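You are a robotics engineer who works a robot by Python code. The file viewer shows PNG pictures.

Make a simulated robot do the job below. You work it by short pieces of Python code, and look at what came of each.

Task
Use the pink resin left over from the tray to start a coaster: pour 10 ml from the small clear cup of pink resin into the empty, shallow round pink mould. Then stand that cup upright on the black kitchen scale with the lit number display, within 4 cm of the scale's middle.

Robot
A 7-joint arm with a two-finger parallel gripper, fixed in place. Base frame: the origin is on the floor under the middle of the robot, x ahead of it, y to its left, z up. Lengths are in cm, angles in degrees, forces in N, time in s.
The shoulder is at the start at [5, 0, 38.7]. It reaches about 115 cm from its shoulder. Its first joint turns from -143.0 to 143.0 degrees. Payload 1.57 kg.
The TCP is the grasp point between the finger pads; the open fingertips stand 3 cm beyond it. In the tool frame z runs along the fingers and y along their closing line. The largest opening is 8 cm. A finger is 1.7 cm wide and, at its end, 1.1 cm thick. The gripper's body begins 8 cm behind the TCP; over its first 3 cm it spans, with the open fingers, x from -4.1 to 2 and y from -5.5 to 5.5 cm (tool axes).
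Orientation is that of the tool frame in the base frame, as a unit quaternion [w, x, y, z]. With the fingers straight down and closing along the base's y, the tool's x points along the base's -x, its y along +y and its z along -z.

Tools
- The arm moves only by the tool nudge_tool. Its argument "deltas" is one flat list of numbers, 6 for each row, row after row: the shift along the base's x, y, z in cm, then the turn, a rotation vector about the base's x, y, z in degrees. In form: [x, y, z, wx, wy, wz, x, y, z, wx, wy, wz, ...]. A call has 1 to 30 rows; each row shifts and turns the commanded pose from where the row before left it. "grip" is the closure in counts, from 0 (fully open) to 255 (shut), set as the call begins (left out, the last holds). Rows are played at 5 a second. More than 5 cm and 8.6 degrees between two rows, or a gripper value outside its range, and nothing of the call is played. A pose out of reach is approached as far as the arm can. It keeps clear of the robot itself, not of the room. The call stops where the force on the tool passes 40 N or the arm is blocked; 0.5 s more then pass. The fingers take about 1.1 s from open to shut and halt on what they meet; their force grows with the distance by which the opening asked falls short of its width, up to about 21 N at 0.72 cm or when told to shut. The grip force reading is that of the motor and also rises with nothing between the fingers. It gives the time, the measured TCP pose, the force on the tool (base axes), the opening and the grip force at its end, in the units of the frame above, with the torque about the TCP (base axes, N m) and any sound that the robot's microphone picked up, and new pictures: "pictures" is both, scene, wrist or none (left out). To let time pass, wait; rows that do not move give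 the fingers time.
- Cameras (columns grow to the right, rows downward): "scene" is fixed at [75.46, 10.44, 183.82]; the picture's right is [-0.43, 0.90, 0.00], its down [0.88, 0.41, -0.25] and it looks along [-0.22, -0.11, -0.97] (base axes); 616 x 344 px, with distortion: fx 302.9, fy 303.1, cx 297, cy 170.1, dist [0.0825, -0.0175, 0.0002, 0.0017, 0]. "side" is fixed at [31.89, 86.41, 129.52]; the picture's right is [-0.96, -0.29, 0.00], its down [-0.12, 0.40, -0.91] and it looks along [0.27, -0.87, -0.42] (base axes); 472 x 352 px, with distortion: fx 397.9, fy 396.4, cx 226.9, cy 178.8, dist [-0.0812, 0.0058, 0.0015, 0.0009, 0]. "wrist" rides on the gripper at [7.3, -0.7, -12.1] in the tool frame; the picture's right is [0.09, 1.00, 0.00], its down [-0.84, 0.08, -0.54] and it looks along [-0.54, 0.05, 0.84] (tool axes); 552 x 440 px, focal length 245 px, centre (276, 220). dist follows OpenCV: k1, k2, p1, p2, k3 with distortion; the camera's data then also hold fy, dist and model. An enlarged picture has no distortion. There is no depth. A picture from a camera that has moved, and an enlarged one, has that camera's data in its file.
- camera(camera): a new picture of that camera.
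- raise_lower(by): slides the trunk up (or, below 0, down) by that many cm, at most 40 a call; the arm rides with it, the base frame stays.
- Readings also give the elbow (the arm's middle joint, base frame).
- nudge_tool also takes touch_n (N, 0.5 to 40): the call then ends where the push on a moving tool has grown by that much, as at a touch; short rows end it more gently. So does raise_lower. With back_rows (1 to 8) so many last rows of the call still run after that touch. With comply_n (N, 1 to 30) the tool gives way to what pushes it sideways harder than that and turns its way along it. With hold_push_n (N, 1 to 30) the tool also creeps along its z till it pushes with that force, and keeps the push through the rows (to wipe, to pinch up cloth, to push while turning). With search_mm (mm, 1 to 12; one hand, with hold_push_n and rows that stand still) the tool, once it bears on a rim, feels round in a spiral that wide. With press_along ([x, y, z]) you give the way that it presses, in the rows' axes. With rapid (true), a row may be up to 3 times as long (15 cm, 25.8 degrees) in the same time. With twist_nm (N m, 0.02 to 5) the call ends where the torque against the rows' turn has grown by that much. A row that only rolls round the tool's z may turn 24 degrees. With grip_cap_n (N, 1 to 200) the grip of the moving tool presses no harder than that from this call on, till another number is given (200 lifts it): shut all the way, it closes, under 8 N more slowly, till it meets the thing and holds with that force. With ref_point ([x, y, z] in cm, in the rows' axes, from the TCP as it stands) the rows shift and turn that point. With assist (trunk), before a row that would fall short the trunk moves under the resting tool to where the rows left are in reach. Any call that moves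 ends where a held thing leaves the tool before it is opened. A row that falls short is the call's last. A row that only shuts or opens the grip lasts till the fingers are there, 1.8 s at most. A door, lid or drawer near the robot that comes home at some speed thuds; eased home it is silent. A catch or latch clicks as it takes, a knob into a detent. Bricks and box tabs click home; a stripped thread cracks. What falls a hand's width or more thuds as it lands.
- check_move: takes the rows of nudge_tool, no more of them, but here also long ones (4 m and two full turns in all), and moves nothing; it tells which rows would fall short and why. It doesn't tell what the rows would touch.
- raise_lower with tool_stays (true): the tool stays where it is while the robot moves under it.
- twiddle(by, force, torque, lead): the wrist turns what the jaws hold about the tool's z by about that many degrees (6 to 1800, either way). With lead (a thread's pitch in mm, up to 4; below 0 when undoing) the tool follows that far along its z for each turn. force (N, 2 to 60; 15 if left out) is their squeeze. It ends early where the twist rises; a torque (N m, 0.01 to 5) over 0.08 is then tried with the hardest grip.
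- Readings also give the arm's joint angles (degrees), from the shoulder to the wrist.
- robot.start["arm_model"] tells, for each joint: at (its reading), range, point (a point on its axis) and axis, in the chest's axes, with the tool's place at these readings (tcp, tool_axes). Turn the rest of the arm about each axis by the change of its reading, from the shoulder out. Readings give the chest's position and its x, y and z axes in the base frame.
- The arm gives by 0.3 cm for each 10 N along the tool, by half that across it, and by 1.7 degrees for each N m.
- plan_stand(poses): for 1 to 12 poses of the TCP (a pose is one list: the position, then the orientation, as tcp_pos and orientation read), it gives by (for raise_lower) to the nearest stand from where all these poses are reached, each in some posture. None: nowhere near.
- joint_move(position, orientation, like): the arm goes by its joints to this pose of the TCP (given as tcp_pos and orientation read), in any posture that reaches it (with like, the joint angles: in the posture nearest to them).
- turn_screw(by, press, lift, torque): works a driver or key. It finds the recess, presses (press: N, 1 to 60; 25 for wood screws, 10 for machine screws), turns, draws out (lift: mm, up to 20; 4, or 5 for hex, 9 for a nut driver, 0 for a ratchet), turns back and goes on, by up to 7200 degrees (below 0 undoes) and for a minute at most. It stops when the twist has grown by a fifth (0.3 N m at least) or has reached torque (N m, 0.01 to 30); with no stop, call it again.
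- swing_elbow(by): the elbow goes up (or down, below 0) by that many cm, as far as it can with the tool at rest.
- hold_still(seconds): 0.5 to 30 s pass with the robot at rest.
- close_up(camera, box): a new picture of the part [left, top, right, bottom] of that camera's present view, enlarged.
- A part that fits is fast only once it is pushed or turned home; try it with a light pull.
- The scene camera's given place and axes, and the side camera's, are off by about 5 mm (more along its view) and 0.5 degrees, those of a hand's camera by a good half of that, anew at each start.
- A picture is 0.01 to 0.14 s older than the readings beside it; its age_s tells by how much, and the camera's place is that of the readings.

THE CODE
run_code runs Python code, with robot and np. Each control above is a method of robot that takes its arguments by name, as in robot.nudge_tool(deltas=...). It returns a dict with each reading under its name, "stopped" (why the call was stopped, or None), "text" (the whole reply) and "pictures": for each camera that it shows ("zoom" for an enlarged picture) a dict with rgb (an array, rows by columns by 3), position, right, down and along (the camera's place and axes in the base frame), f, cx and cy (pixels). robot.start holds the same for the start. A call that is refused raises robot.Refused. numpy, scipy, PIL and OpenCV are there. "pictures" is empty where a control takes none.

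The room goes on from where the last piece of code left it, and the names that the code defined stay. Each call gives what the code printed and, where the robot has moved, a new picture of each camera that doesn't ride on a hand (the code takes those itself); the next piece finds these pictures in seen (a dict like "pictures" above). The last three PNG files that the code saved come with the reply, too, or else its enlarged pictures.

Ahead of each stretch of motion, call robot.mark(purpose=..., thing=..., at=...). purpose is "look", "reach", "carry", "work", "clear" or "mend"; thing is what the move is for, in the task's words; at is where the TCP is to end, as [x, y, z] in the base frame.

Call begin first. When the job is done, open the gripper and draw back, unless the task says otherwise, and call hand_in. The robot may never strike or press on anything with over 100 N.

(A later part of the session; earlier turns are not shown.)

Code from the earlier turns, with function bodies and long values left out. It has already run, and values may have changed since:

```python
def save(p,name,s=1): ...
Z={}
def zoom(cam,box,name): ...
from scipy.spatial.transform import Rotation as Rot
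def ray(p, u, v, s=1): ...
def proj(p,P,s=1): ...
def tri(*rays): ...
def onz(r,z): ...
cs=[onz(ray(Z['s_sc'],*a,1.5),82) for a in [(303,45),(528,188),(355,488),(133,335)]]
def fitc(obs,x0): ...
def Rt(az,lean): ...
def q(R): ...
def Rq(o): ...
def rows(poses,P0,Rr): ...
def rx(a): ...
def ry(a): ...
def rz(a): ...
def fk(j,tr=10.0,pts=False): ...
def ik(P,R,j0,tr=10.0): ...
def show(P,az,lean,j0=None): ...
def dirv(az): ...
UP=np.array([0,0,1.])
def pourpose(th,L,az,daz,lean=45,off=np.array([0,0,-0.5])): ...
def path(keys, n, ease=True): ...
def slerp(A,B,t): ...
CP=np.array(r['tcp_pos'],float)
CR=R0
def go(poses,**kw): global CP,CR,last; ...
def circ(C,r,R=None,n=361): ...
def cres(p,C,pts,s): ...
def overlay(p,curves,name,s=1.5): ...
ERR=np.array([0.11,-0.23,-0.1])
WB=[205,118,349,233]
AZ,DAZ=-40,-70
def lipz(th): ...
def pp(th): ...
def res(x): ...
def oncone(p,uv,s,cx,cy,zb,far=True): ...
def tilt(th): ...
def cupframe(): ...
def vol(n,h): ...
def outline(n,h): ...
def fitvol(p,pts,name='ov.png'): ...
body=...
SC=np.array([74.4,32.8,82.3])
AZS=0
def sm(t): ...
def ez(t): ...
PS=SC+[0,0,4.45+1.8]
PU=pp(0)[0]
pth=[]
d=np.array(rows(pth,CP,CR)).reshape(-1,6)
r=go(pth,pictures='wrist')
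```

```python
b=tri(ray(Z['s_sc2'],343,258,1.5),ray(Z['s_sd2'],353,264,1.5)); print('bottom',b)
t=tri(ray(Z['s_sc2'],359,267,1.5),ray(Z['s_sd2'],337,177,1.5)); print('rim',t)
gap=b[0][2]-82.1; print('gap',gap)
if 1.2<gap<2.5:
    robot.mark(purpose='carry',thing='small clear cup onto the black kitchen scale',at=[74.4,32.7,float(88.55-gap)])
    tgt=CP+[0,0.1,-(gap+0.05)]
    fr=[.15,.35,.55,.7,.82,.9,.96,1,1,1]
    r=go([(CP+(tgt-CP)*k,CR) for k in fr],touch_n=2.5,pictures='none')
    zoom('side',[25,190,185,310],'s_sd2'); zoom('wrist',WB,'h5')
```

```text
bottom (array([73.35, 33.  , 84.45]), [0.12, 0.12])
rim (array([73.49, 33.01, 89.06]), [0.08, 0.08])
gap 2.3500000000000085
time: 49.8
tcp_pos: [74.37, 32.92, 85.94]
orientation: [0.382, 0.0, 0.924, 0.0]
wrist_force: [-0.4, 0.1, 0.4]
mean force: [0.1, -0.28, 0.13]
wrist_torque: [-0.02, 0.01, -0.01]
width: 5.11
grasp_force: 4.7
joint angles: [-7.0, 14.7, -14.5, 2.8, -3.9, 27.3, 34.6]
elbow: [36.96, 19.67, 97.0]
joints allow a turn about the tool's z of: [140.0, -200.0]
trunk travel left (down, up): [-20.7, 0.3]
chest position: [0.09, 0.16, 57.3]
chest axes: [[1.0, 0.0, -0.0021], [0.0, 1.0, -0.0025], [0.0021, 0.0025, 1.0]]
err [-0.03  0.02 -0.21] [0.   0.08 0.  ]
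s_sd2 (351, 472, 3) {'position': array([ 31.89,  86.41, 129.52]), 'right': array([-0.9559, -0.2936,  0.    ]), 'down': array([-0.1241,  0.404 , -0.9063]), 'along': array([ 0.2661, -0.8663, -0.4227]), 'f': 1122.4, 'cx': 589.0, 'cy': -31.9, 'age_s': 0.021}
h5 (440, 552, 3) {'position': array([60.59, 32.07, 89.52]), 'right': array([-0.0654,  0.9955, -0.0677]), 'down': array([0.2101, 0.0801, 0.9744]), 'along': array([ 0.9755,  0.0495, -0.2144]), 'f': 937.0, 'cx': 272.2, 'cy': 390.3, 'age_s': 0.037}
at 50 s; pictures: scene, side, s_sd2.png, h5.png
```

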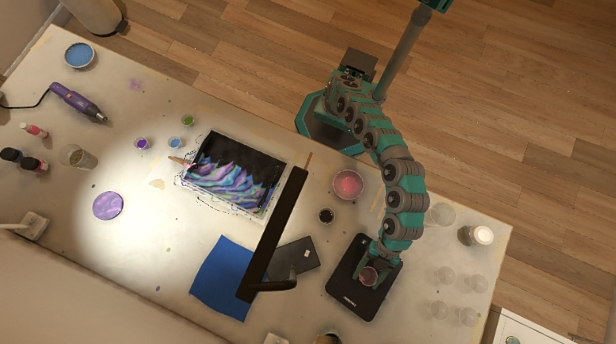

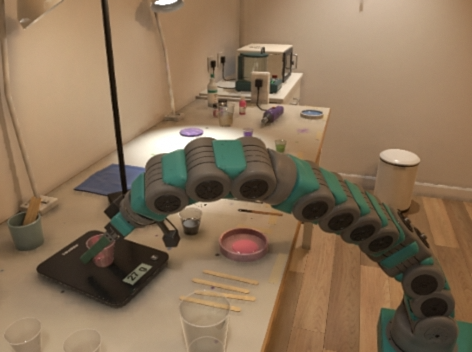

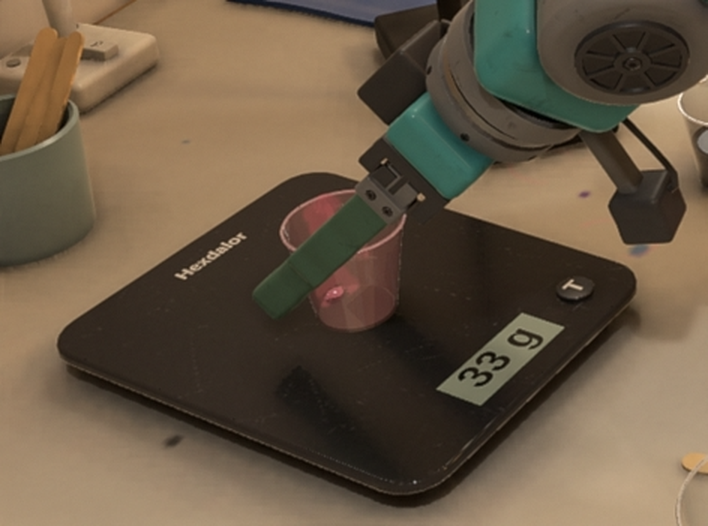

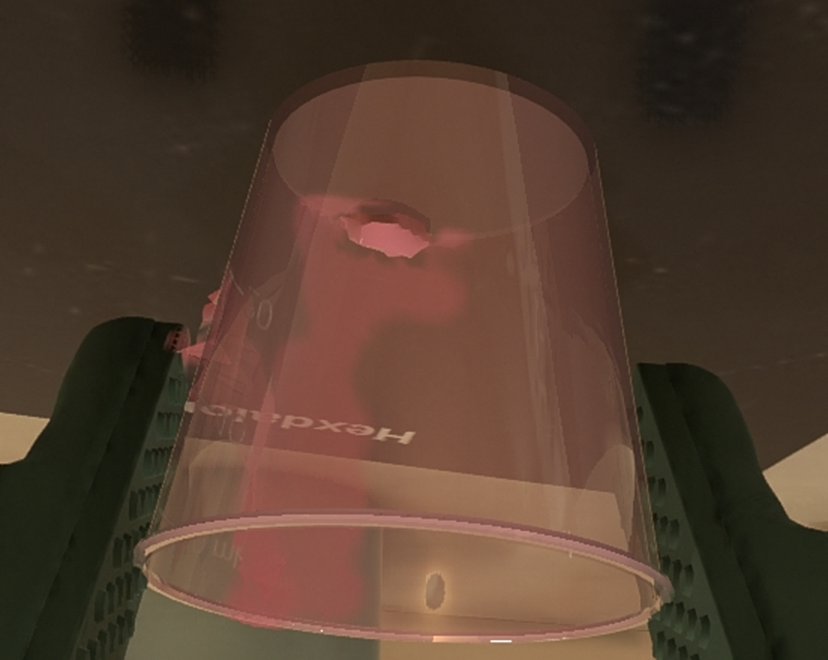

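```python
END=np.array([61,31,97.])
robot.mark(purpose='clear',thing='small clear cup on the black kitchen scale',at=[float(v) for v in END])
r=go([(CP,CR)],grip=0,pictures='none')
if r['width']>7:
    r=go(path([(CP,CR),(CP+[-4,0,4.5],CR),(END,CR)],10),pictures='wrist')
    zoom('scene',[305,222,480,330],'s_sc3'); zoom('side',[25,190,185,310],'s_sd3'); zoom('scene',[300,155,402,232],'m_sc3')
```

```text
time: 51.1
tcp_pos: [74.38, 32.96, 85.97]
orientation: [0.381, 0.0, 0.925, -0.001]
wrist_force: [0.1, 0.1, 0.5]
mean force: [-0.07, 0.26, 0.01]
wrist_torque: [-0.02, 0.0, -0.02]
width: 8.0
grasp_force: 0.0
joint angles: [-7.0, 14.8, -14.5, 2.6, -4.0, 27.5, 34.6]
elbow: [37.05, 19.64, 97.09]
joints allow a turn about the tool's z of: [140.0, -200.0]
trunk travel left (down, up): [-20.7, 0.3]
chest position: [0.09, 0.16, 57.3]
chest axes: [[1.0, 0.0, -0.0021], [0.0, 1.0, -0.0025], [0.0021, 0.0025, 1.0]]
err [-0.02  0.06 -0.18] [-0.11  0.23 -0.04]
time: 53.6
tcp_pos: [60.91, 30.74, 96.84]
orientation: [0.381, -0.001, 0.925, -0.001]
wrist_force: [-0.1, 0.1, 0.5]
wrist_torque: [-0.01, 0.03, -0.01]
width: 8.0
grasp_force: 0.0
joint angles: [-11.0, 7.6, -13.3, 6.4, 3.0, 29.4, 32.1]
elbow: [23.91, 18.17, 105.88]
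joints allow a turn about the tool's z of: [140.0, -200.0]
trunk travel left (down, up): [-20.7, 0.3]
chest position: [-0.01, 0.23, 57.22]
chest axes: [[1.0, 0.0, -0.0012], [0.0, 1.0, -0.0024], [0.0012, 0.0024, 1.0]]
err [-0.09 -0.26 -0.16] [-0.15  0.23  0.06]
s_sc3 (346, 616, 3) {'position': array([ 75.46,  10.44, 183.82]), 'right': array([-0.4283,  0.9036,  0.    ]), 'down': array([ 0.8753,  0.4149, -0.2485]), 'along': array([-0.2245, -0.1064, -0.9686]), 'f': 988.8, 'cx': 5.6, 'cy': -164.4, 'age_s': 0.03}
s_sd3 (351, 472, 3) {'position': array([ 31.89,  86.41, 129.52]), 'right': array([-0.9559, -0.2936,  0.    ]), 'down': array([-0.1241,  0.404 , -0.9063]), 'along': array([ 0.2661, -0.8663, -0.4227]), 'f': 1122.4, 'cx': 589.0, 'cy': -31.9, 'age_s': 0.03}
m_sc3 (346, 616, 3) {'position': array([ 75.46,  10.44, 183.82]), 'right': array([-0.4283,  0.9036,  0.    ]), 'down': array([ 0.8753,  0.4149, -0.2485]), 'along': array([-0.2245, -0.1064, -0.9686]), 'f': 1367.1, 'cx': 66.8, 'cy': 68.2, 'age_s': 0.03}
at 54 s; pictures: scene, side, s_sc3.png, s_sd3.png, m_sc3.png
```

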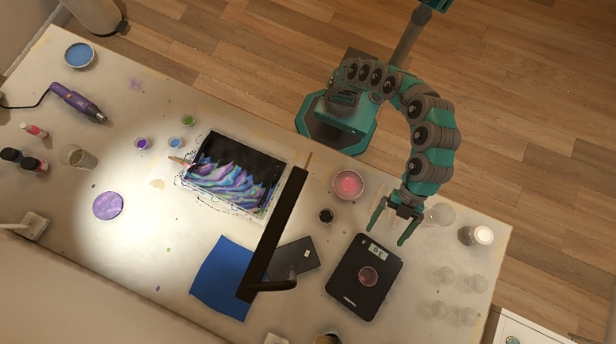

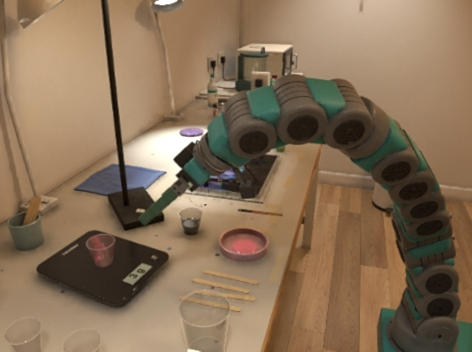

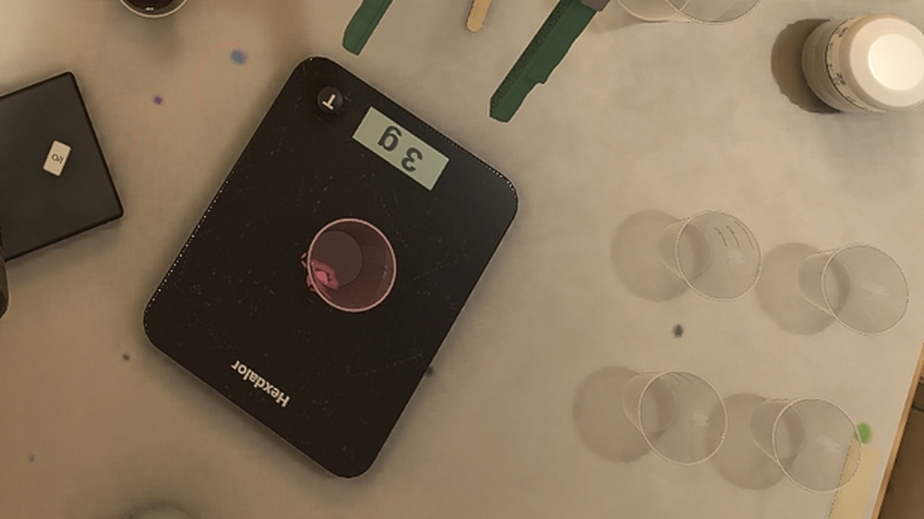

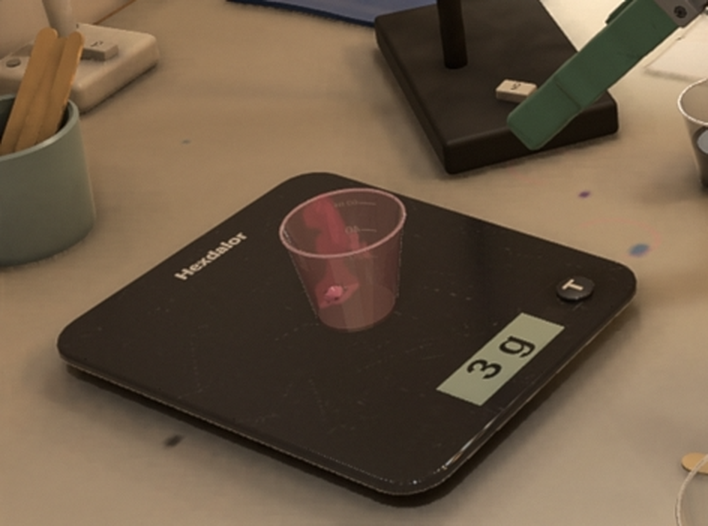

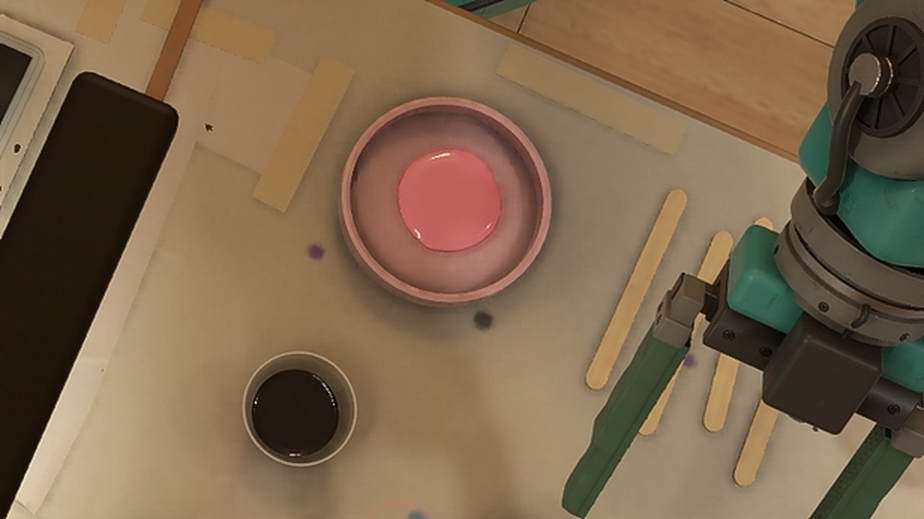

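```python
c=onz(ray(Z['s_sc3'],336,257,1.5),82.1); print('cup base',c,'offset',np.linalg.norm((c-np.mean(cs,0))[:2]))
zoom('scene',[345,263,391,289],'f_sc')
u,v=proj(r['pictures']['wrist'],[74.4,32.9,83.5])[0]
zoom('wrist',[int(u-50),int(v-40),int(u+50),int(v+40)],'f_w')
zoom('scene',[130,100,330,235],'f_tray')
```

```text
cup base [73.34 33.03 82.1 ] offset 0.3877015604817664
f_sc (346, 616, 3) {'position': array([ 75.46,  10.44, 183.82]), 'right': array([-0.4283,  0.9036,  0.    ]), 'down': array([ 0.8753,  0.4149, -0.2485]), 'along': array([-0.2245, -0.1064, -0.9686]), 'f': 4088.5, 'cx': -634.9, 'cy': -1234.1, 'age_s': 0.03}
f_w (440, 552, 3) {'position': array([ 46.99,  30.22, 100.36]), 'right': array([-0.0654,  0.9956, -0.0683]), 'down': array([0.2097, 0.0807, 0.9744]), 'along': array([ 0.9755,  0.0494, -0.214 ]), 'f': 1346.9, 'cx': 188.0, 'cy': 687.5, 'age_s': 0.027}
f_tray (346, 616, 3) {'position': array([ 75.46,  10.44, 183.82]), 'right': array([-0.4283,  0.9036,  0.    ]), 'down': array([ 0.8753,  0.4149, -0.2485]), 'along': array([-0.2245, -0.1064, -0.9686]), 'f': 782.2, 'cx': 476.9, 'cy': 179.9, 'age_s': 0.03}
at 54 s; pictures: f_sc.png, f_w.png, f_tray.png
```

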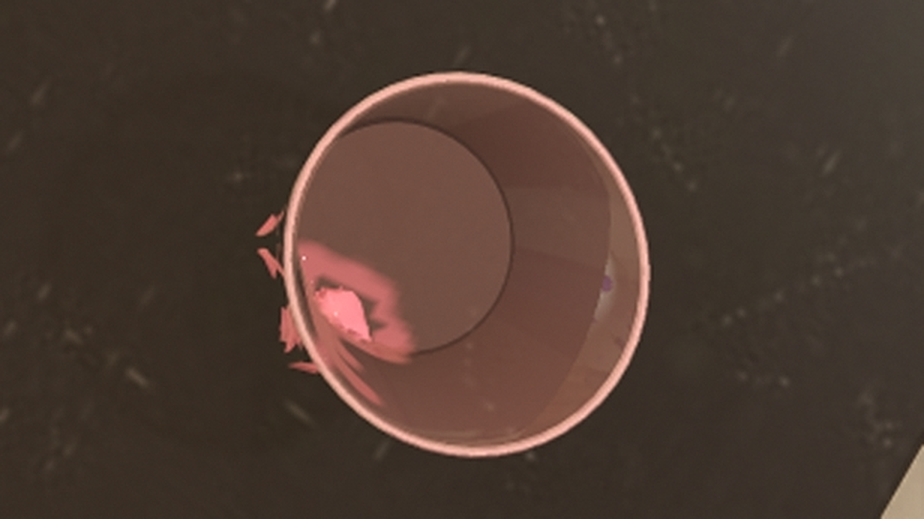

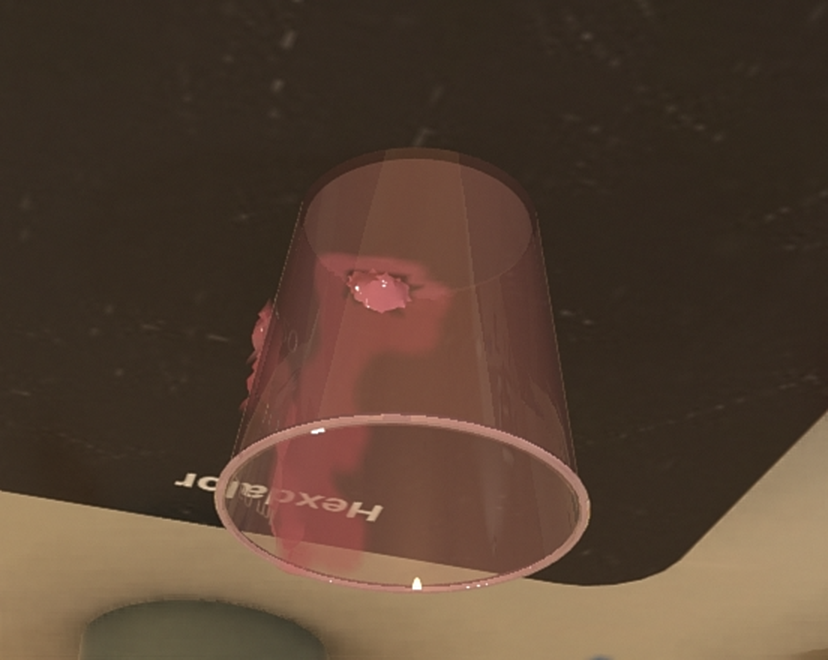

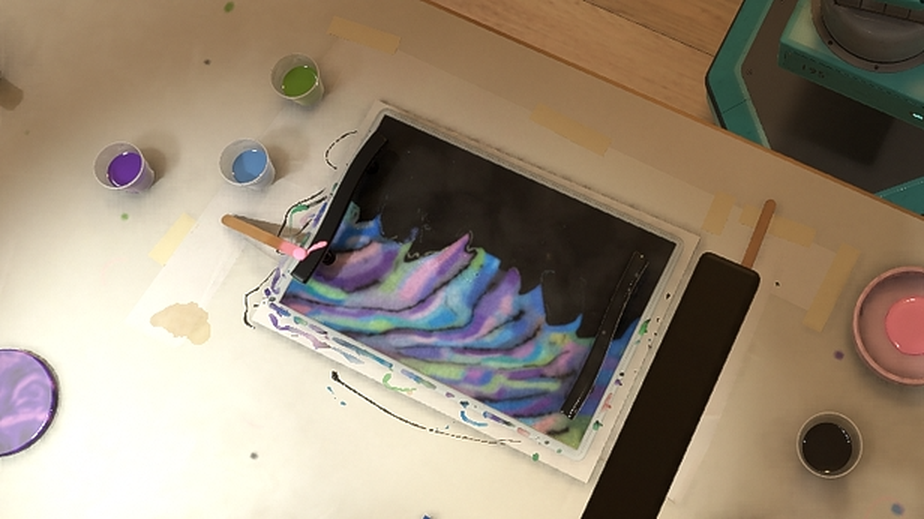

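Request:
hand_in()

```text
Handed in.
```

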